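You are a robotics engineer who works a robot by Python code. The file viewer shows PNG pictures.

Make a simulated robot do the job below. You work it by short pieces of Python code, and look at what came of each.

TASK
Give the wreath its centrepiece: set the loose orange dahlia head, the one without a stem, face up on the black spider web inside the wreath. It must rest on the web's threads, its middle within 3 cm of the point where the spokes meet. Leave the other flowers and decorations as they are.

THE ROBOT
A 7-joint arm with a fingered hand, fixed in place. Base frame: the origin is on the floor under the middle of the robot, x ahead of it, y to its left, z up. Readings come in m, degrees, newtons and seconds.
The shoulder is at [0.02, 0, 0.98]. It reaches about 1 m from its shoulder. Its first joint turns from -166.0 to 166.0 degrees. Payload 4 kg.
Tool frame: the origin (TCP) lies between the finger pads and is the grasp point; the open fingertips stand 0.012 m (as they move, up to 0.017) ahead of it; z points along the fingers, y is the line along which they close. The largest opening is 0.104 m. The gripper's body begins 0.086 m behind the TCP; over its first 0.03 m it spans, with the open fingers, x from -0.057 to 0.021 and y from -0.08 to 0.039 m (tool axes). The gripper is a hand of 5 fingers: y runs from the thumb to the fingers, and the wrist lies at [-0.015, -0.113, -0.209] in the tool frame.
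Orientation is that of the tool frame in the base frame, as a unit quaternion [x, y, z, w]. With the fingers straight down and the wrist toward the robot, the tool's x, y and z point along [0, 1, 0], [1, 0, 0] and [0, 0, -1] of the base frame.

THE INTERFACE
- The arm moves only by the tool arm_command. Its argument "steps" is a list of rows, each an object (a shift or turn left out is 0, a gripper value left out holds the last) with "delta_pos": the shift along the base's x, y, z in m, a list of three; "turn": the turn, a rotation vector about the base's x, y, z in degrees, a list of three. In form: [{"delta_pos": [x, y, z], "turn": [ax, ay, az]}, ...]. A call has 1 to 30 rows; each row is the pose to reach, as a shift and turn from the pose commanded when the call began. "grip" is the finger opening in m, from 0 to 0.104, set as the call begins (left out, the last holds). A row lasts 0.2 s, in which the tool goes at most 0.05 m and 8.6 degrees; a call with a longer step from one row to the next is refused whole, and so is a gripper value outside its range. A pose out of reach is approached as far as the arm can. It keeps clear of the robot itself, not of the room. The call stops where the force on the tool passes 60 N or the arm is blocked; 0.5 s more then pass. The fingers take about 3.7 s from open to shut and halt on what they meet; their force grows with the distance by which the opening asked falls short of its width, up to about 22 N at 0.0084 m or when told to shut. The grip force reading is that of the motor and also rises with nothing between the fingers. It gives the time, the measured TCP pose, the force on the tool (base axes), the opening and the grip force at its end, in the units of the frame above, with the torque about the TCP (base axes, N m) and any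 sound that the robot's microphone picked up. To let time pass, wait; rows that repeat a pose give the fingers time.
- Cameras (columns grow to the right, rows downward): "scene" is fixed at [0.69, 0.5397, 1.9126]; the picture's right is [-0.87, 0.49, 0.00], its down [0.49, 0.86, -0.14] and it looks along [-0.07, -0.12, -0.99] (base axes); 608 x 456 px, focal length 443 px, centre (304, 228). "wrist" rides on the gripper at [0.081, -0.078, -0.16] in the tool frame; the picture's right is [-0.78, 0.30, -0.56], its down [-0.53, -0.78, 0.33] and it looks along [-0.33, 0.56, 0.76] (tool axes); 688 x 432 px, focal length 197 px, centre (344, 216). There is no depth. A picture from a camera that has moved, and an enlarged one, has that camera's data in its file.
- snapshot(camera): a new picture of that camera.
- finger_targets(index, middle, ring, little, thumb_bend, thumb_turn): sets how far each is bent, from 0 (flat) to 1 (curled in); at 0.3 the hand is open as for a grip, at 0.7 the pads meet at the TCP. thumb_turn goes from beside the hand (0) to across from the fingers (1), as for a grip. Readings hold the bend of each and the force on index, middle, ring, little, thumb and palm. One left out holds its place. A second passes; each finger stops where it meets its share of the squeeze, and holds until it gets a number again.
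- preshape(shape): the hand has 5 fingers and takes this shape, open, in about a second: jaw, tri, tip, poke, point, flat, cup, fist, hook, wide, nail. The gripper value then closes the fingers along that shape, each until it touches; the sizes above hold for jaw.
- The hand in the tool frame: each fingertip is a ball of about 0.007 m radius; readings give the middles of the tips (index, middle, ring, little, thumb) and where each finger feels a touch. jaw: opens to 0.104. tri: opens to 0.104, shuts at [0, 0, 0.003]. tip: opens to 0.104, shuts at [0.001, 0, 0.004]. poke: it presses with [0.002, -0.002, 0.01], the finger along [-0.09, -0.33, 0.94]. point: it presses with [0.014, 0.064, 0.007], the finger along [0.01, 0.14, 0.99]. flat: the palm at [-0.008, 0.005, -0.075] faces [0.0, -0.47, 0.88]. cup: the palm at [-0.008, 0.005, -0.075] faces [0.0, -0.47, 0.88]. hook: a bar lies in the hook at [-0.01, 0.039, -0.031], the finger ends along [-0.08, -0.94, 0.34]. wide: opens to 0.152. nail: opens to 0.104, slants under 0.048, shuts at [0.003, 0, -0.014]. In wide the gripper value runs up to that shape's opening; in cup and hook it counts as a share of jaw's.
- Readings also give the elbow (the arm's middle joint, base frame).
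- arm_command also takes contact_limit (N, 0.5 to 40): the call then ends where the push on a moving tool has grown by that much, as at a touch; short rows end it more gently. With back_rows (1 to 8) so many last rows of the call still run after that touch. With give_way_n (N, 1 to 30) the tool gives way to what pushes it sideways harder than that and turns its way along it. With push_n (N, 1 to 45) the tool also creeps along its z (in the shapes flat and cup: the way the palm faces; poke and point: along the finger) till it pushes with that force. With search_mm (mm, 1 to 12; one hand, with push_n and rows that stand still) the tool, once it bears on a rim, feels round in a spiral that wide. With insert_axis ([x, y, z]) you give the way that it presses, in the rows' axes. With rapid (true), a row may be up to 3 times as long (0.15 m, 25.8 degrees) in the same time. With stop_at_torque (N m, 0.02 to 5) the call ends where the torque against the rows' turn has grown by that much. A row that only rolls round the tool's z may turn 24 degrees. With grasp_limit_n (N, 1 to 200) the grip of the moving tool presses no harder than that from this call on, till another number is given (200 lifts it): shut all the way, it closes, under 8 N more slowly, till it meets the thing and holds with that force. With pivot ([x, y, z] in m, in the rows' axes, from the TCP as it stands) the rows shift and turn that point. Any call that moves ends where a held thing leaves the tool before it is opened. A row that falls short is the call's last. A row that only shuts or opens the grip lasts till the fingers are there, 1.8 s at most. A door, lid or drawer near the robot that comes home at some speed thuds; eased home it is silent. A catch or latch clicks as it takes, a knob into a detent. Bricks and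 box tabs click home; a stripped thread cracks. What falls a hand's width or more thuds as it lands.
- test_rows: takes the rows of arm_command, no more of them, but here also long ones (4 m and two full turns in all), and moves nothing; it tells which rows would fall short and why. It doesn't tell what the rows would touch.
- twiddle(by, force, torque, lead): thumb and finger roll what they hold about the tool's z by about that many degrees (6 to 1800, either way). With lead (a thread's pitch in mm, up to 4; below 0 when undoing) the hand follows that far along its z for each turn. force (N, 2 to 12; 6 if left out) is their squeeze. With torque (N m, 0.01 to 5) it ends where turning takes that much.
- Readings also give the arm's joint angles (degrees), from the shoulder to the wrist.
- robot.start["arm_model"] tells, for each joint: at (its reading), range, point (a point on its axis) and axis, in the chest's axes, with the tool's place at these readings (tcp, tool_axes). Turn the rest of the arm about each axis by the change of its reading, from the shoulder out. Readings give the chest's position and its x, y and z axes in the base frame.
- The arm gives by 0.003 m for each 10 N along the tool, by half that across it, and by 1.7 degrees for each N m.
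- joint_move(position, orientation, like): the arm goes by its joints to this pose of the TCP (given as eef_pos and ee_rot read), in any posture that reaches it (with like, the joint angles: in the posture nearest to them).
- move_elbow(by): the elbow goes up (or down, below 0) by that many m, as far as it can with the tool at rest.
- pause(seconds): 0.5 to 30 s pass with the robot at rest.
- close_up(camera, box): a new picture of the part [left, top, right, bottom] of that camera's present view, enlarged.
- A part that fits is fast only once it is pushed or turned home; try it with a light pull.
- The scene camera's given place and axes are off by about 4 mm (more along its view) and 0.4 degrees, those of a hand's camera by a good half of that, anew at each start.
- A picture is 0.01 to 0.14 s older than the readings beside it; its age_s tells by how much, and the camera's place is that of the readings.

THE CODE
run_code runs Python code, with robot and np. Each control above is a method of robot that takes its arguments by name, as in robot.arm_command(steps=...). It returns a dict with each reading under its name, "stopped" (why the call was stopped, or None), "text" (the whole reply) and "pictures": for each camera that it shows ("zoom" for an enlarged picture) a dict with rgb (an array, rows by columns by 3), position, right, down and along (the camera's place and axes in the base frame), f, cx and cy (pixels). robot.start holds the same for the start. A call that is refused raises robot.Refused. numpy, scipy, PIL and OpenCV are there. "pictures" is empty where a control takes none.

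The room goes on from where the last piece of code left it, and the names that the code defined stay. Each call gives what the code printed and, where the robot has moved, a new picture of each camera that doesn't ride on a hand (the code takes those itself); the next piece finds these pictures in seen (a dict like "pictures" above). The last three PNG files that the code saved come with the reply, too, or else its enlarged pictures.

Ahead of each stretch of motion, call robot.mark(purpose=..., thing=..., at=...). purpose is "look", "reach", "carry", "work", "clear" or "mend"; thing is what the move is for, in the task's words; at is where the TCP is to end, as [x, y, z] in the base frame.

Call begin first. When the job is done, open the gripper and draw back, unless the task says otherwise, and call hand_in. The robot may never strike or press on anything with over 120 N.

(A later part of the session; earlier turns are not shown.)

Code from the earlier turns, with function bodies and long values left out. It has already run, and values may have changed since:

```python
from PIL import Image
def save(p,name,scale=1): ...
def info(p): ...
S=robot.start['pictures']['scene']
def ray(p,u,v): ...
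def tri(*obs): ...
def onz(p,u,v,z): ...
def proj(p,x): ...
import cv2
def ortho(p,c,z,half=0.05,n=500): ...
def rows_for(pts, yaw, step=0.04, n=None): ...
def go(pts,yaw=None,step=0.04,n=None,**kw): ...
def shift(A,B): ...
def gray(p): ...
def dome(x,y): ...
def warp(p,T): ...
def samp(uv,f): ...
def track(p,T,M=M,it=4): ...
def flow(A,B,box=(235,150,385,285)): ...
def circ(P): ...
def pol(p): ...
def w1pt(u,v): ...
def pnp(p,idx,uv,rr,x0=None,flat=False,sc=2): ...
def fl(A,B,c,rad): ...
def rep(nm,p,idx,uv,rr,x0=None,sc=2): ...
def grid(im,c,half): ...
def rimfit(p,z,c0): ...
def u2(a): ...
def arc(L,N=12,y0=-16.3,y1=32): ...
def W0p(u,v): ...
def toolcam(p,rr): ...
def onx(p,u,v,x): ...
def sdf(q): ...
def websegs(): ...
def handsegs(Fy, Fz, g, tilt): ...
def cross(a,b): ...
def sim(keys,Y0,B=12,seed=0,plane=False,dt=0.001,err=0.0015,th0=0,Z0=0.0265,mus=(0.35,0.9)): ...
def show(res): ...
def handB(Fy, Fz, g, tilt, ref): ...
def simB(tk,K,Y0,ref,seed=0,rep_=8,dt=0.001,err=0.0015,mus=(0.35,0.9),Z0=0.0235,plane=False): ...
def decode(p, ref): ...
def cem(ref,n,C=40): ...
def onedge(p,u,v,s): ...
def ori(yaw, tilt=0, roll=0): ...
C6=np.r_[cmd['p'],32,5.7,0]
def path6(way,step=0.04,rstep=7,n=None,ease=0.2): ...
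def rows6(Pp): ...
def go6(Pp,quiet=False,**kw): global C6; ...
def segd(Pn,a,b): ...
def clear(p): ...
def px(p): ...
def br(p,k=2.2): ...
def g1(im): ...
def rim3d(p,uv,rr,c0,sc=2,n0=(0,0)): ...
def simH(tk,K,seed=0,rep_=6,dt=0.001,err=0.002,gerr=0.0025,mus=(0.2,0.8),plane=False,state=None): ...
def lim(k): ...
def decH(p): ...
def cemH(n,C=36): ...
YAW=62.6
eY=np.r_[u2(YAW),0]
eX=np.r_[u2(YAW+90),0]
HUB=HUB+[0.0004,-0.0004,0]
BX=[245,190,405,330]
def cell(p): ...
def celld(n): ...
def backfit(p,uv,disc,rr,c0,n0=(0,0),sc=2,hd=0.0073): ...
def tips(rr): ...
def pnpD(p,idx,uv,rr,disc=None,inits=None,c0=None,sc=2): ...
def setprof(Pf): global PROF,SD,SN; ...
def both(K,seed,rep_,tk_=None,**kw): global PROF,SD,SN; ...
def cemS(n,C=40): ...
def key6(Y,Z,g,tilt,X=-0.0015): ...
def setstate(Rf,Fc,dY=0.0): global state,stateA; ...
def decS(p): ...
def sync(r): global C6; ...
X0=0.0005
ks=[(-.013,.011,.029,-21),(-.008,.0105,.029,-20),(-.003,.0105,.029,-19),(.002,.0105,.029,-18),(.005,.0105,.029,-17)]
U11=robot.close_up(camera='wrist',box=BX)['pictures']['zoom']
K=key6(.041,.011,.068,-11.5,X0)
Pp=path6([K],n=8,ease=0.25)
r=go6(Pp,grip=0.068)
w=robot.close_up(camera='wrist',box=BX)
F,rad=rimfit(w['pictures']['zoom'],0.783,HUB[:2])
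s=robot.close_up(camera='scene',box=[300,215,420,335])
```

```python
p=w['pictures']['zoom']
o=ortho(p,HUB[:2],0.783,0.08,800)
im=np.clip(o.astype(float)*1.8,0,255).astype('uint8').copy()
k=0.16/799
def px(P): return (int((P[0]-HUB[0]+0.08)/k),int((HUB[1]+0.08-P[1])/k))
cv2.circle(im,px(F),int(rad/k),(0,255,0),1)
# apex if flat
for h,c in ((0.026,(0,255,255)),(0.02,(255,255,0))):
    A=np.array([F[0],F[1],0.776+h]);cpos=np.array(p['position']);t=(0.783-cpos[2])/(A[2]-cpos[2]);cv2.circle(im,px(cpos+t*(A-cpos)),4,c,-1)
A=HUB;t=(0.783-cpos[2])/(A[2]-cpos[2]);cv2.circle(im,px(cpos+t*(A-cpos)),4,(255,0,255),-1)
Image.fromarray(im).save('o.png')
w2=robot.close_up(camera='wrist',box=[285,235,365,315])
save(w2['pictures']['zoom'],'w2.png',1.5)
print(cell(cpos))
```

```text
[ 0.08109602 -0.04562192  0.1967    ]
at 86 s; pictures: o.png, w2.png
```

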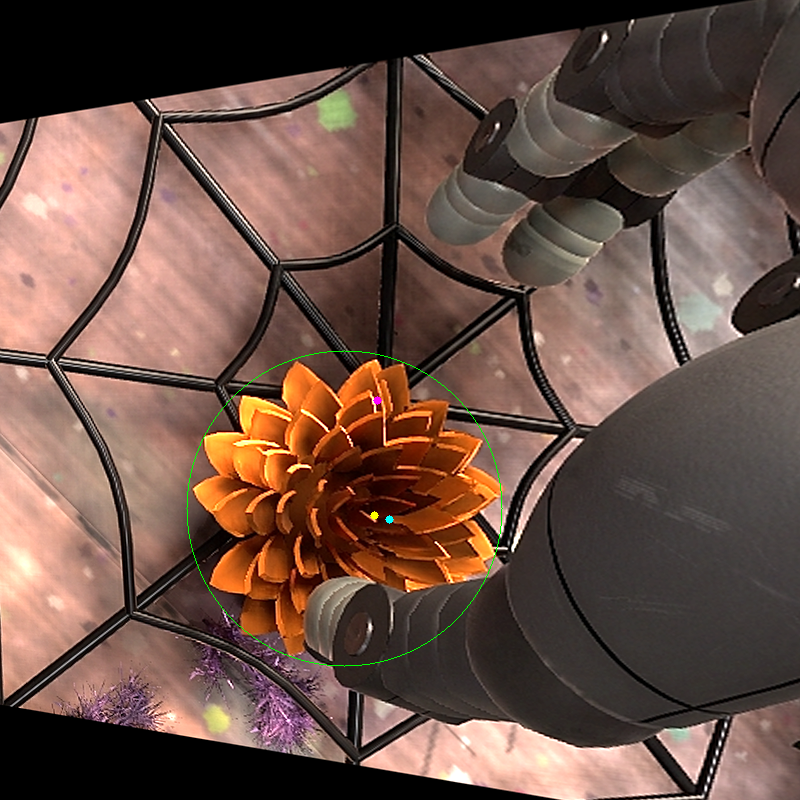

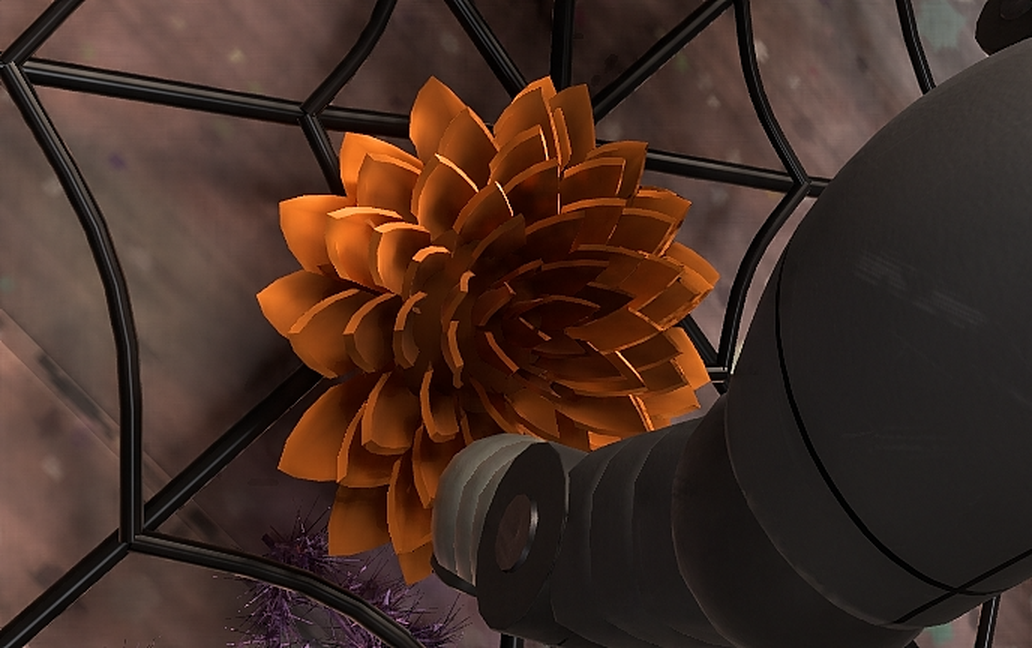

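```python
def keyT(Y,Z,g,tilt,X=0.0):
    ball=HUB+Y*eY+X*eX;ball[2]=0.776+Z
    return np.r_[ball-ori(YAW,tilt,0).apply([0,-0.008-0.5*g,0.003]),YAW,tilt,0]
KA=keyT(-0.068,0.009,0.104,0.5,-0.0005)
mid=C6*0.45+KA*0.55; mid[2]=C6[2]-0.002; mid[4]=-9
Pp=path6([mid,KA],n=10,ease=0.35)
for q in Pp: print(cell(q[:3]).round(4),q[4].round(1))
print(robot.test_rows(steps=rows6(Pp))['text'])
robot.mark(purpose='reach',thing='orange dahlia head',at=[float(v) for v in KA[:3]])
r=go6(Pp,grip=0.104)
if r['stopped']: sync(r)
print(tips(r))
w=robot.close_up(camera='wrist',box=[225,190,405,350])
save(w['pictures']['zoom'],'w.png',1)
F,rad=rimfit(w['pictures']['zoom'],0.783,F[:2]);print(F,rad,cell(F))
```

```text
[0.0004 0.0014 0.0237] -11.2
[ 0.0002 -0.0007  0.0231] -10.5
[-0.     -0.0033  0.022 ] -9.2
[-0.0002 -0.0049  0.0205] -7.3
[-0.0003 -0.0061  0.0189] -5.5
[-0.0004 -0.0071  0.0173] -3.7
[-0.0005 -0.0077  0.0156] -1.8
[-0.0005 -0.008   0.0144] -0.5
[-0.0005 -0.008   0.0137] 0.2
[-0.0005 -0.008   0.0134] 0.5
every row is in reach
fingertips at the last pose, as now bent (base frame): [[0.56, 0.632, 0.785], [0.576, 0.624, 0.785], [0.568, 0.573, 0.845], [0.578, 0.567, 0.851], [0.53, 0.554, 0.786]]
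t: 88.1
eef_pos: [0.5486, 0.5914, 0.7908]
ee_rot: [0.237, 0.971, 0.004, 0.002]
force: [-0.1, -1.0, 0.2]
ft_torque: [0.01, 0.03, 0.02]
opening: 0.0978
grasp_force: 0.1
shape: tri
bend: [0.3, 0.3, 0.95, 0.96, 0.34, 0.97]
finger forces: [0.0, 0.1, 0.0, 0.0, 0.0, 0.0]
fingertips: [[0.0091, 0.0585, 0.0022], [-0.0092, 0.059, 0.0041], [-0.0242, -0.0065, -0.0564], [-0.037, -0.0077, -0.062], [0.0006, -0.0598, 0.0017]]
joint angles: [-32.7, 66.0, 29.0, 50.6, -21.4, 31.9, -10.9]
elbow: [0.3112, 0.187, 1.1348]
joints allow a turn about the tool's z of: [90.0, -40.0]
chest position: [-0.0009, 0.0005, 0.9812]
chest axes: [[1.0, 0.0, 0.0], [0.0, 1.0, 0.0], [0.0, 0.0, 1.0]]
[array([0.0096, 0.0483, 0.014 ]), array([-0.0087,  0.0488,  0.0121]), array([ 0.0012, -0.07  ,  0.0135])]
[0.53944119 0.57831161 0.783     ] 0.031180766684736662 [ 0.00267676 -0.0260231   0.0079    ]
at 89 s; pictures: scene, w.png
```

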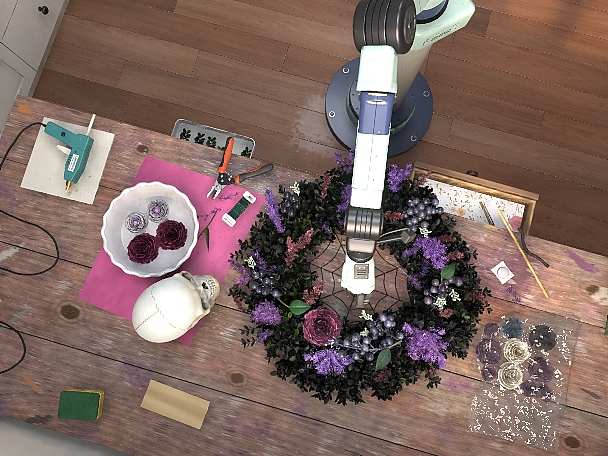

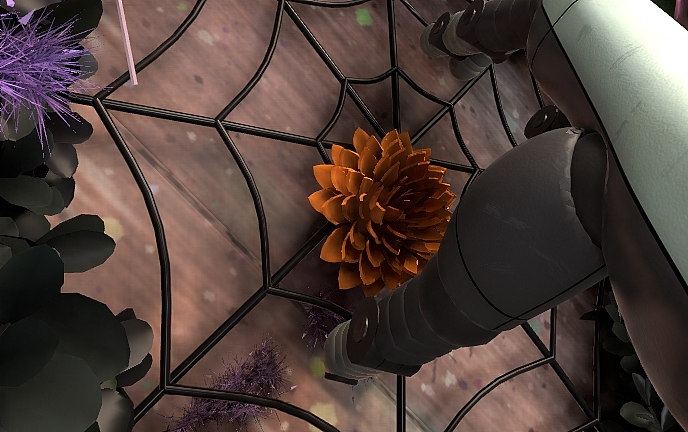

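```python
KB=keyT(-0.0385,0.0082,0.072,0.5,-0.0005)
Pp=path6([KB],n=8,ease=0.3)
robot.mark(purpose='work',thing='orange dahlia head',at=[float(v) for v in KB[:3]])
r=go6(Pp,grip=0.072,contact_limit=4)
if r['stopped']: sync(r)
print(tips(r))
w=robot.close_up(camera='wrist',box=[225,190,405,350])
save(w['pictures']['zoom'],'w.png',1)
F,rad=rimfit(w['pictures']['zoom'],0.783,HUB[:2]);print(F,rad,cell(F))
```

```text
t: 91.8
eef_pos: [0.5563, 0.6034, 0.7874]
ee_rot: [0.237, 0.971, 0.004, 0.002]
force: [-0.7, 0.2, 0.3]
ft_torque: [0.0, 0.02, 0.02]
opening: 0.071
grasp_force: 0.1
shape: tri
bend: [0.43, 0.42, 0.95, 0.96, 0.43, 0.99]
finger forces: [0.0, 0.1, 0.1, 0.0, 0.0, 0.0]
fingertips: [[0.0089, 0.043, 0.0039], [-0.0092, 0.0427, 0.0047], [-0.0255, -0.0066, -0.0547], [-0.036, -0.0083, -0.0616], [-0.0003, -0.0439, 0.0027]]
joint angles: [-34.1, 68.5, 29.1, 45.6, -21.3, 34.1, -11.6]
elbow: [0.3126, 0.1983, 1.1186]
joints allow a turn about the tool's z of: [80.0, -40.0]
chest position: [-0.0009, 0.0005, 0.9812]
chest axes: [[1.0, 0.0, 0.0], [0.0, 1.0, 0.0], [0.0, 0.0, 1.0]]
[array([0.0081, 0.047 , 0.0088]), array([-0.01  ,  0.0467,  0.008 ]), array([-0.001 , -0.0399,  0.0092])]
[0.54897296 0.59459815 0.783     ] 0.03160443812429547 [ 0.00170937 -0.00717714  0.0079    ]
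at 92 s; pictures: scene, w.png
```

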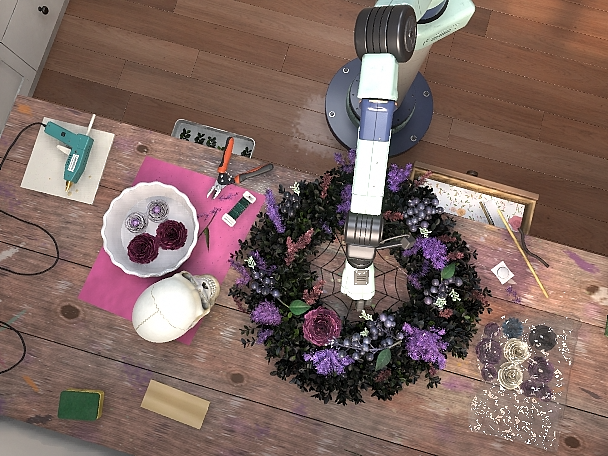

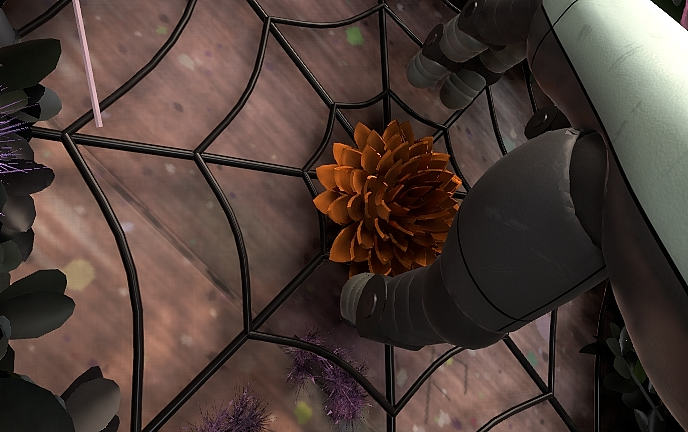

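```python
def show(p,name='o.png'):
    F,rad=rimfit(p,0.783,HUB[:2])
    o=ortho(p,HUB[:2],0.783,0.08,800)
    im=np.clip(o.astype(float)*1.8,0,255).astype('uint8').copy()
    cv2.circle(im,px(F),int(rad/k),(0,255,0),1);cpos=np.array(p['position'])
    for h,c in ((0.026,(0,255,255)),(0.02,(255,255,0))):
        A=np.array([F[0],F[1],0.776+h]);t=(0.783-cpos[2])/(A[2]-cpos[2]);cv2.circle(im,px(cpos+t*(A-cpos)),4,c,-1)
    A=HUB;t=(0.783-cpos[2])/(A[2]-cpos[2]);cv2.circle(im,px(cpos+t*(A-cpos)),4,(255,0,255),-1)
    Image.fromarray(im).save(name);print(cell(F),rad)
w=robot.close_up(camera='wrist',box=[265,205,385,320])
show(w['pictures']['zoom'])
print(robot.start['eef_pos'],robot.start['ee_rot'])
```

```text
[ 0.00163547 -0.00724042  0.0079    ] 0.031667910405772486
[0.4794, 0.0531, 0.9607] [0.707, 0.707, 0.0, 0.001]
at 92 s; pictures: o.png
```

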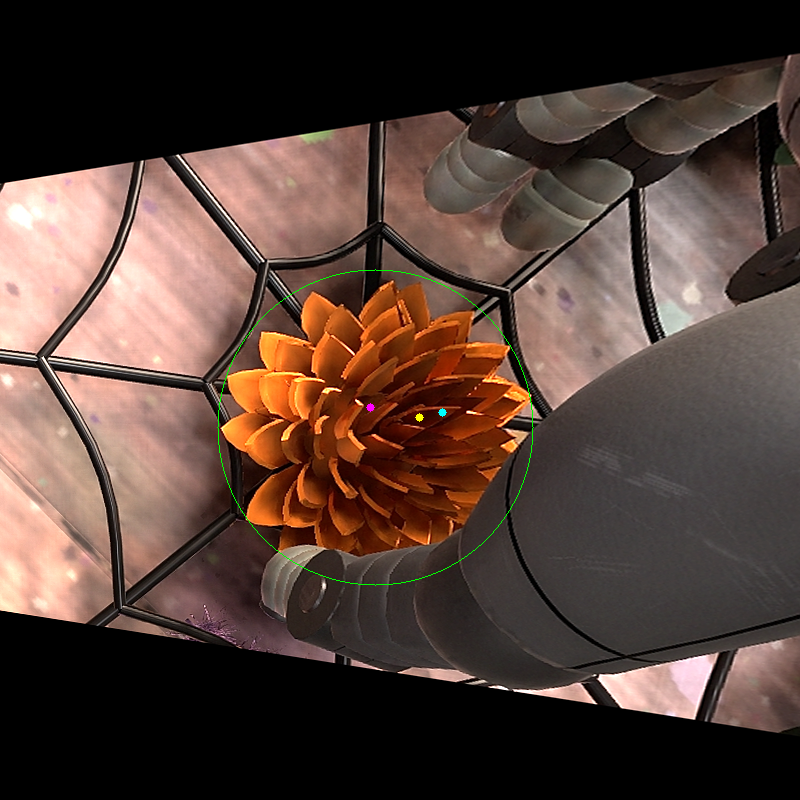

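```python
def at(Y,z,yaw=YAW):
    p=HUB+Y*eY; return np.array([p[0],p[1],z,yaw,0,0])
first=np.array([at(0.003,C6[2]+0.0003),at(-0.0005,C6[2]+0.002),at(-0.004,C6[2]+0.007),at(-0.0075,C6[2]+0.018),at(-0.010,C6[2]+0.036)])
END=np.array([0.46,0.33,0.99,36,0,0])
Csave=C6.copy();C6=first[-1].copy()
rest=path6([at(-0.012,0.88),at(-0.022,0.94),[0.52,0.53,0.985,57,0,0],END],step=0.042,rstep=7,ease=0.15)
C6=Csave
Pp=np.vstack([first,rest[1:] if np.linalg.norm(rest[1,:3]-first[-1,:3])<0.04 else rest])
print(Pp.round(3),np.linalg.norm(np.diff(Pp[:,:3],axis=0),axis=1).round(3))
t=robot.test_rows(steps=rows6(Pp));print(t['text'])
if t['text'].startswith('every row'):
    robot.mark(purpose='clear',thing='orange dahlia head',at=[float(v) for v in END[:3]])
    r=go6(Pp,grip=0.104)
    s=robot.close_up(camera='scene',box=[320,245,400,320])
    save(s['pictures']['zoom'],'s.png',1.5)
```

```text
[[ 0.555  0.603  0.788 62.6    0.     0.   ]
 [ 0.554  0.6    0.79  62.6    0.     0.   ]
 [ 0.552  0.597  0.795 62.6    0.     0.   ]
 [ 0.55   0.594  0.806 62.6    0.     0.   ]
 [ 0.549  0.591  0.824 62.6    0.     0.   ]
 [ 0.549  0.591  0.834 62.6    0.     0.   ]
 [ 0.549  0.59   0.867 62.6    0.     0.   ]
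 [ 0.547  0.587  0.906 62.6    0.     0.   ]
 [ 0.543  0.579  0.944 62.542  0.     0.   ]
 [ 0.531  0.556  0.973 59.998  0.     0.   ]
 [ 0.517  0.522  0.986 56.14   0.     0.   ]
 [ 0.504  0.485  0.987 52.186  0.     0.   ]
 [ 0.491  0.448  0.989 48.239  0.     0.   ]
 [ 0.48   0.41   0.989 44.298  0.     0.   ]
 [ 0.47   0.372  0.99  40.364  0.     0.   ]
 [ 0.462  0.341  0.99  37.09   0.     0.   ]
 [ 0.46   0.33   0.99  36.     0.     0.   ]] [0.004 0.006 0.012 0.018 0.011 0.033 0.039 0.039 0.039 0.038 0.039 0.039 0.039 0.039 0.033 0.011]
every row is in reach
fingertips at the last pose, as now bent (base frame): [[0.488, 0.361, 0.987], [0.499, 0.347, 0.987], [0.468, 0.304, 1.046], [0.474, 0.295, 1.053], [0.423, 0.303, 0.988]]
t: 95.6
eef_pos: [0.4581, 0.3267, 0.9926]
ee_rot: [0.454, 0.891, 0.003, 0.0]
force: [-0.4, 0.0, -1.1]
ft_torque: [0.0, -0.02, -0.01]
opening: 0.1034
grasp_force: 0.0
shape: tri
bend: [0.3, 0.3, 0.95, 0.96, 0.33, 0.96]
finger forces: [0.0, 0.0, 0.0, 0.0, 0.0, 0.1]
fingertips: [[0.0087, 0.0579, 0.0025], [-0.0087, 0.0582, 0.0041], [-0.0255, -0.0066, -0.0547], [-0.036, -0.0083, -0.0616], [0.0007, -0.0604, 0.001]]
joint angles: [-13.1, 13.8, 25.4, 100.6, -11.4, 29.9, 8.0]
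elbow: [0.1103, 0.0218, 1.3469]
joints allow a turn about the tool's z of: [150.0, -140.0]
chest position: [-0.0009, 0.0005, 0.9812]
chest axes: [[1.0, 0.0, 0.0], [0.0, 1.0, 0.0], [0.0, 0.0, 1.0]]
at 96 s; pictures: scene, s.png
```

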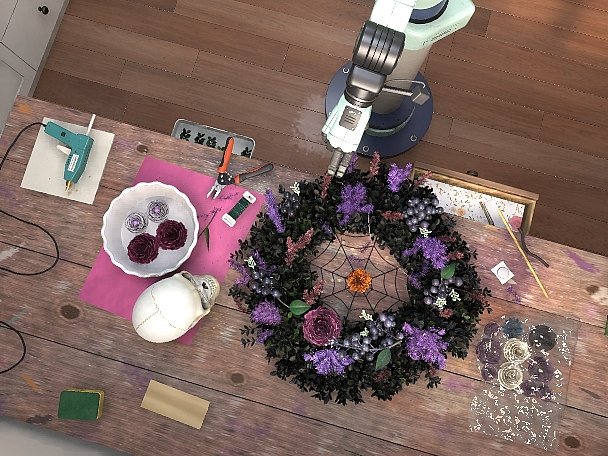

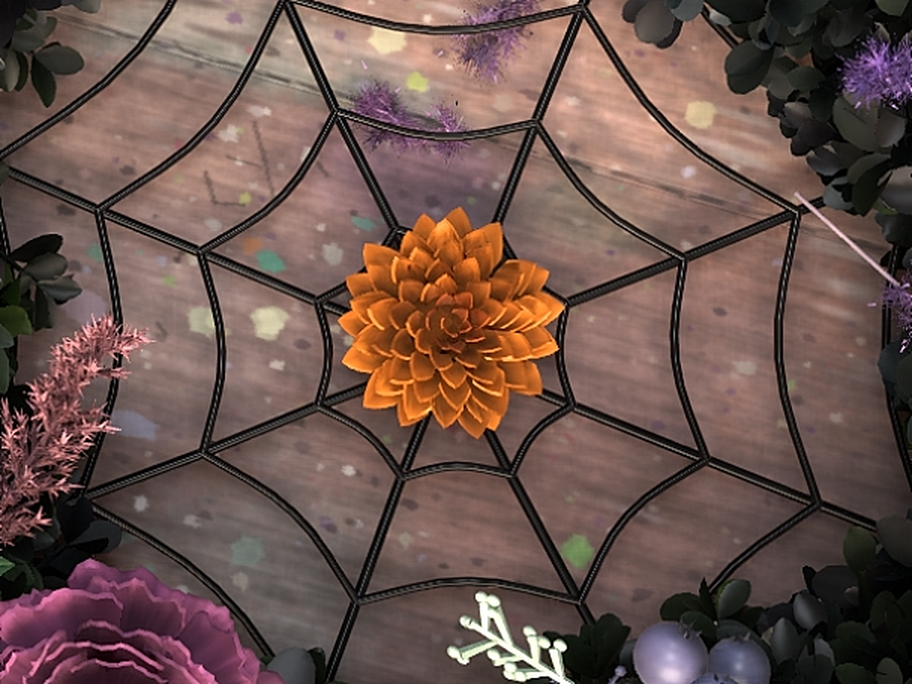

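```python
pz=robot.close_up(camera='scene',box=[320,245,400,320])['pictures']['zoom']
# hub from opposite spokes in the enlarged picture
L=[((287,2),(580,598)),((583,8),(358,598)),((101,212),(816,503)),((797,210),(88,497))]
A=[];b=[]
for a_,b_ in L:
    a_=np.array(a_)/1.5;b_=np.array(b_)/1.5;d=(b_-a_)/np.linalg.norm(b_-a_);n=np.array([-d[1],d[0]]);A.append(n);b.append(n@a_)
h=np.linalg.lstsq(np.array(A),np.array(b),rcond=None)[0]
def on(p,u,v,z):
    d=np.array(p['along'])+(u-p['cx'])/p['f']*np.array(p['right'])+(v-p['cy'])/p['f']*np.array(p['down']);c=np.array(p['position']);return c+d*(z-c[2])/d[2]
H=on(pz,h[0],h[1],0.774);Fs,rs=rimfit(pz,0.783,H[:2]);print(H,Fs,rs,np.linalg.norm((Fs-H)[:2]))
now=robot.snapshot(camera='scene')['pictures']['scene']
a=np.asarray(S['rgb']).astype(float);b=np.asarray(now['rgb']).astype(float)
Image.fromarray(np.hstack([a,b]).astype('uint8')).resize((1824,684),Image.LANCZOS).save('ab.png')
d=np.abs(cv2.GaussianBlur(a,(0,0),1)-cv2.GaussianBlur(b,(0,0),1)).max(2)
Image.fromarray(np.clip(d*4,0,255).astype('uint8')).resize((1216,912)).save('d.png')
```

```text
[0.55767108 0.59454444 0.774     ] [0.55650285 0.58690757 0.783     ] 0.03217433707747526 0.007725704746047492
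at 96 s; pictures: ab.png, d.png
```

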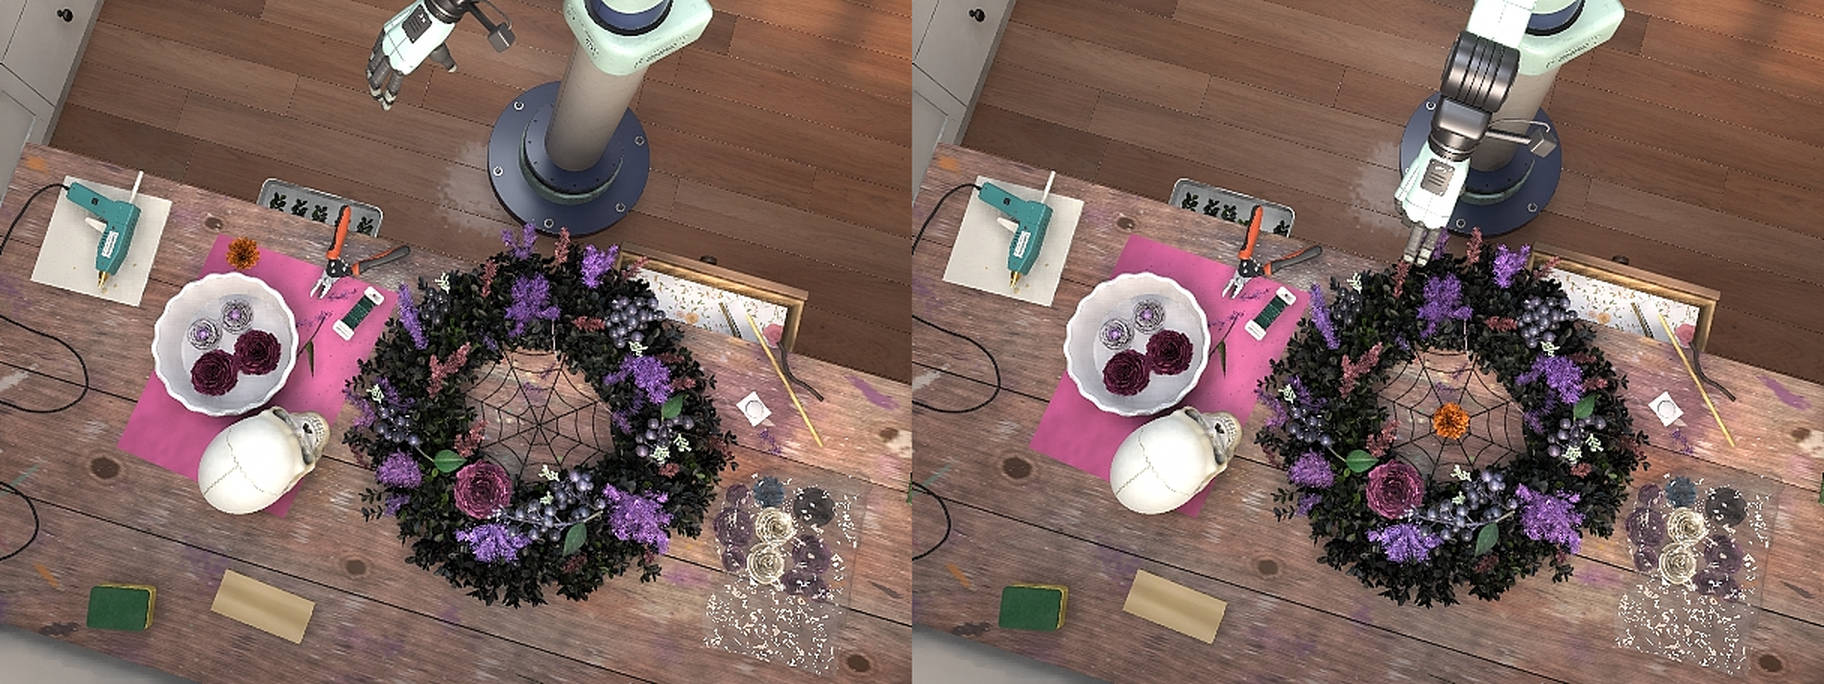

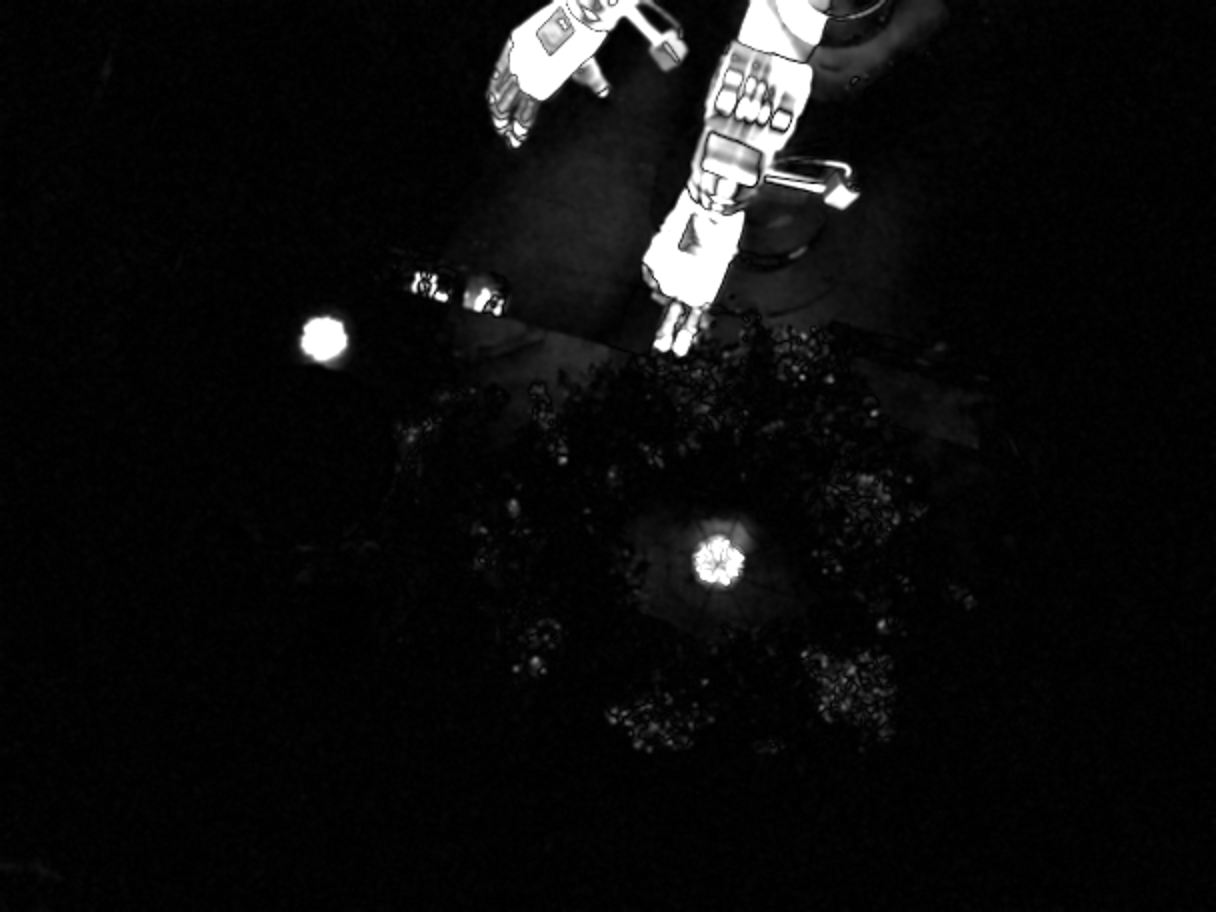

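Request:
hand_in()

```text
Handed in.
```

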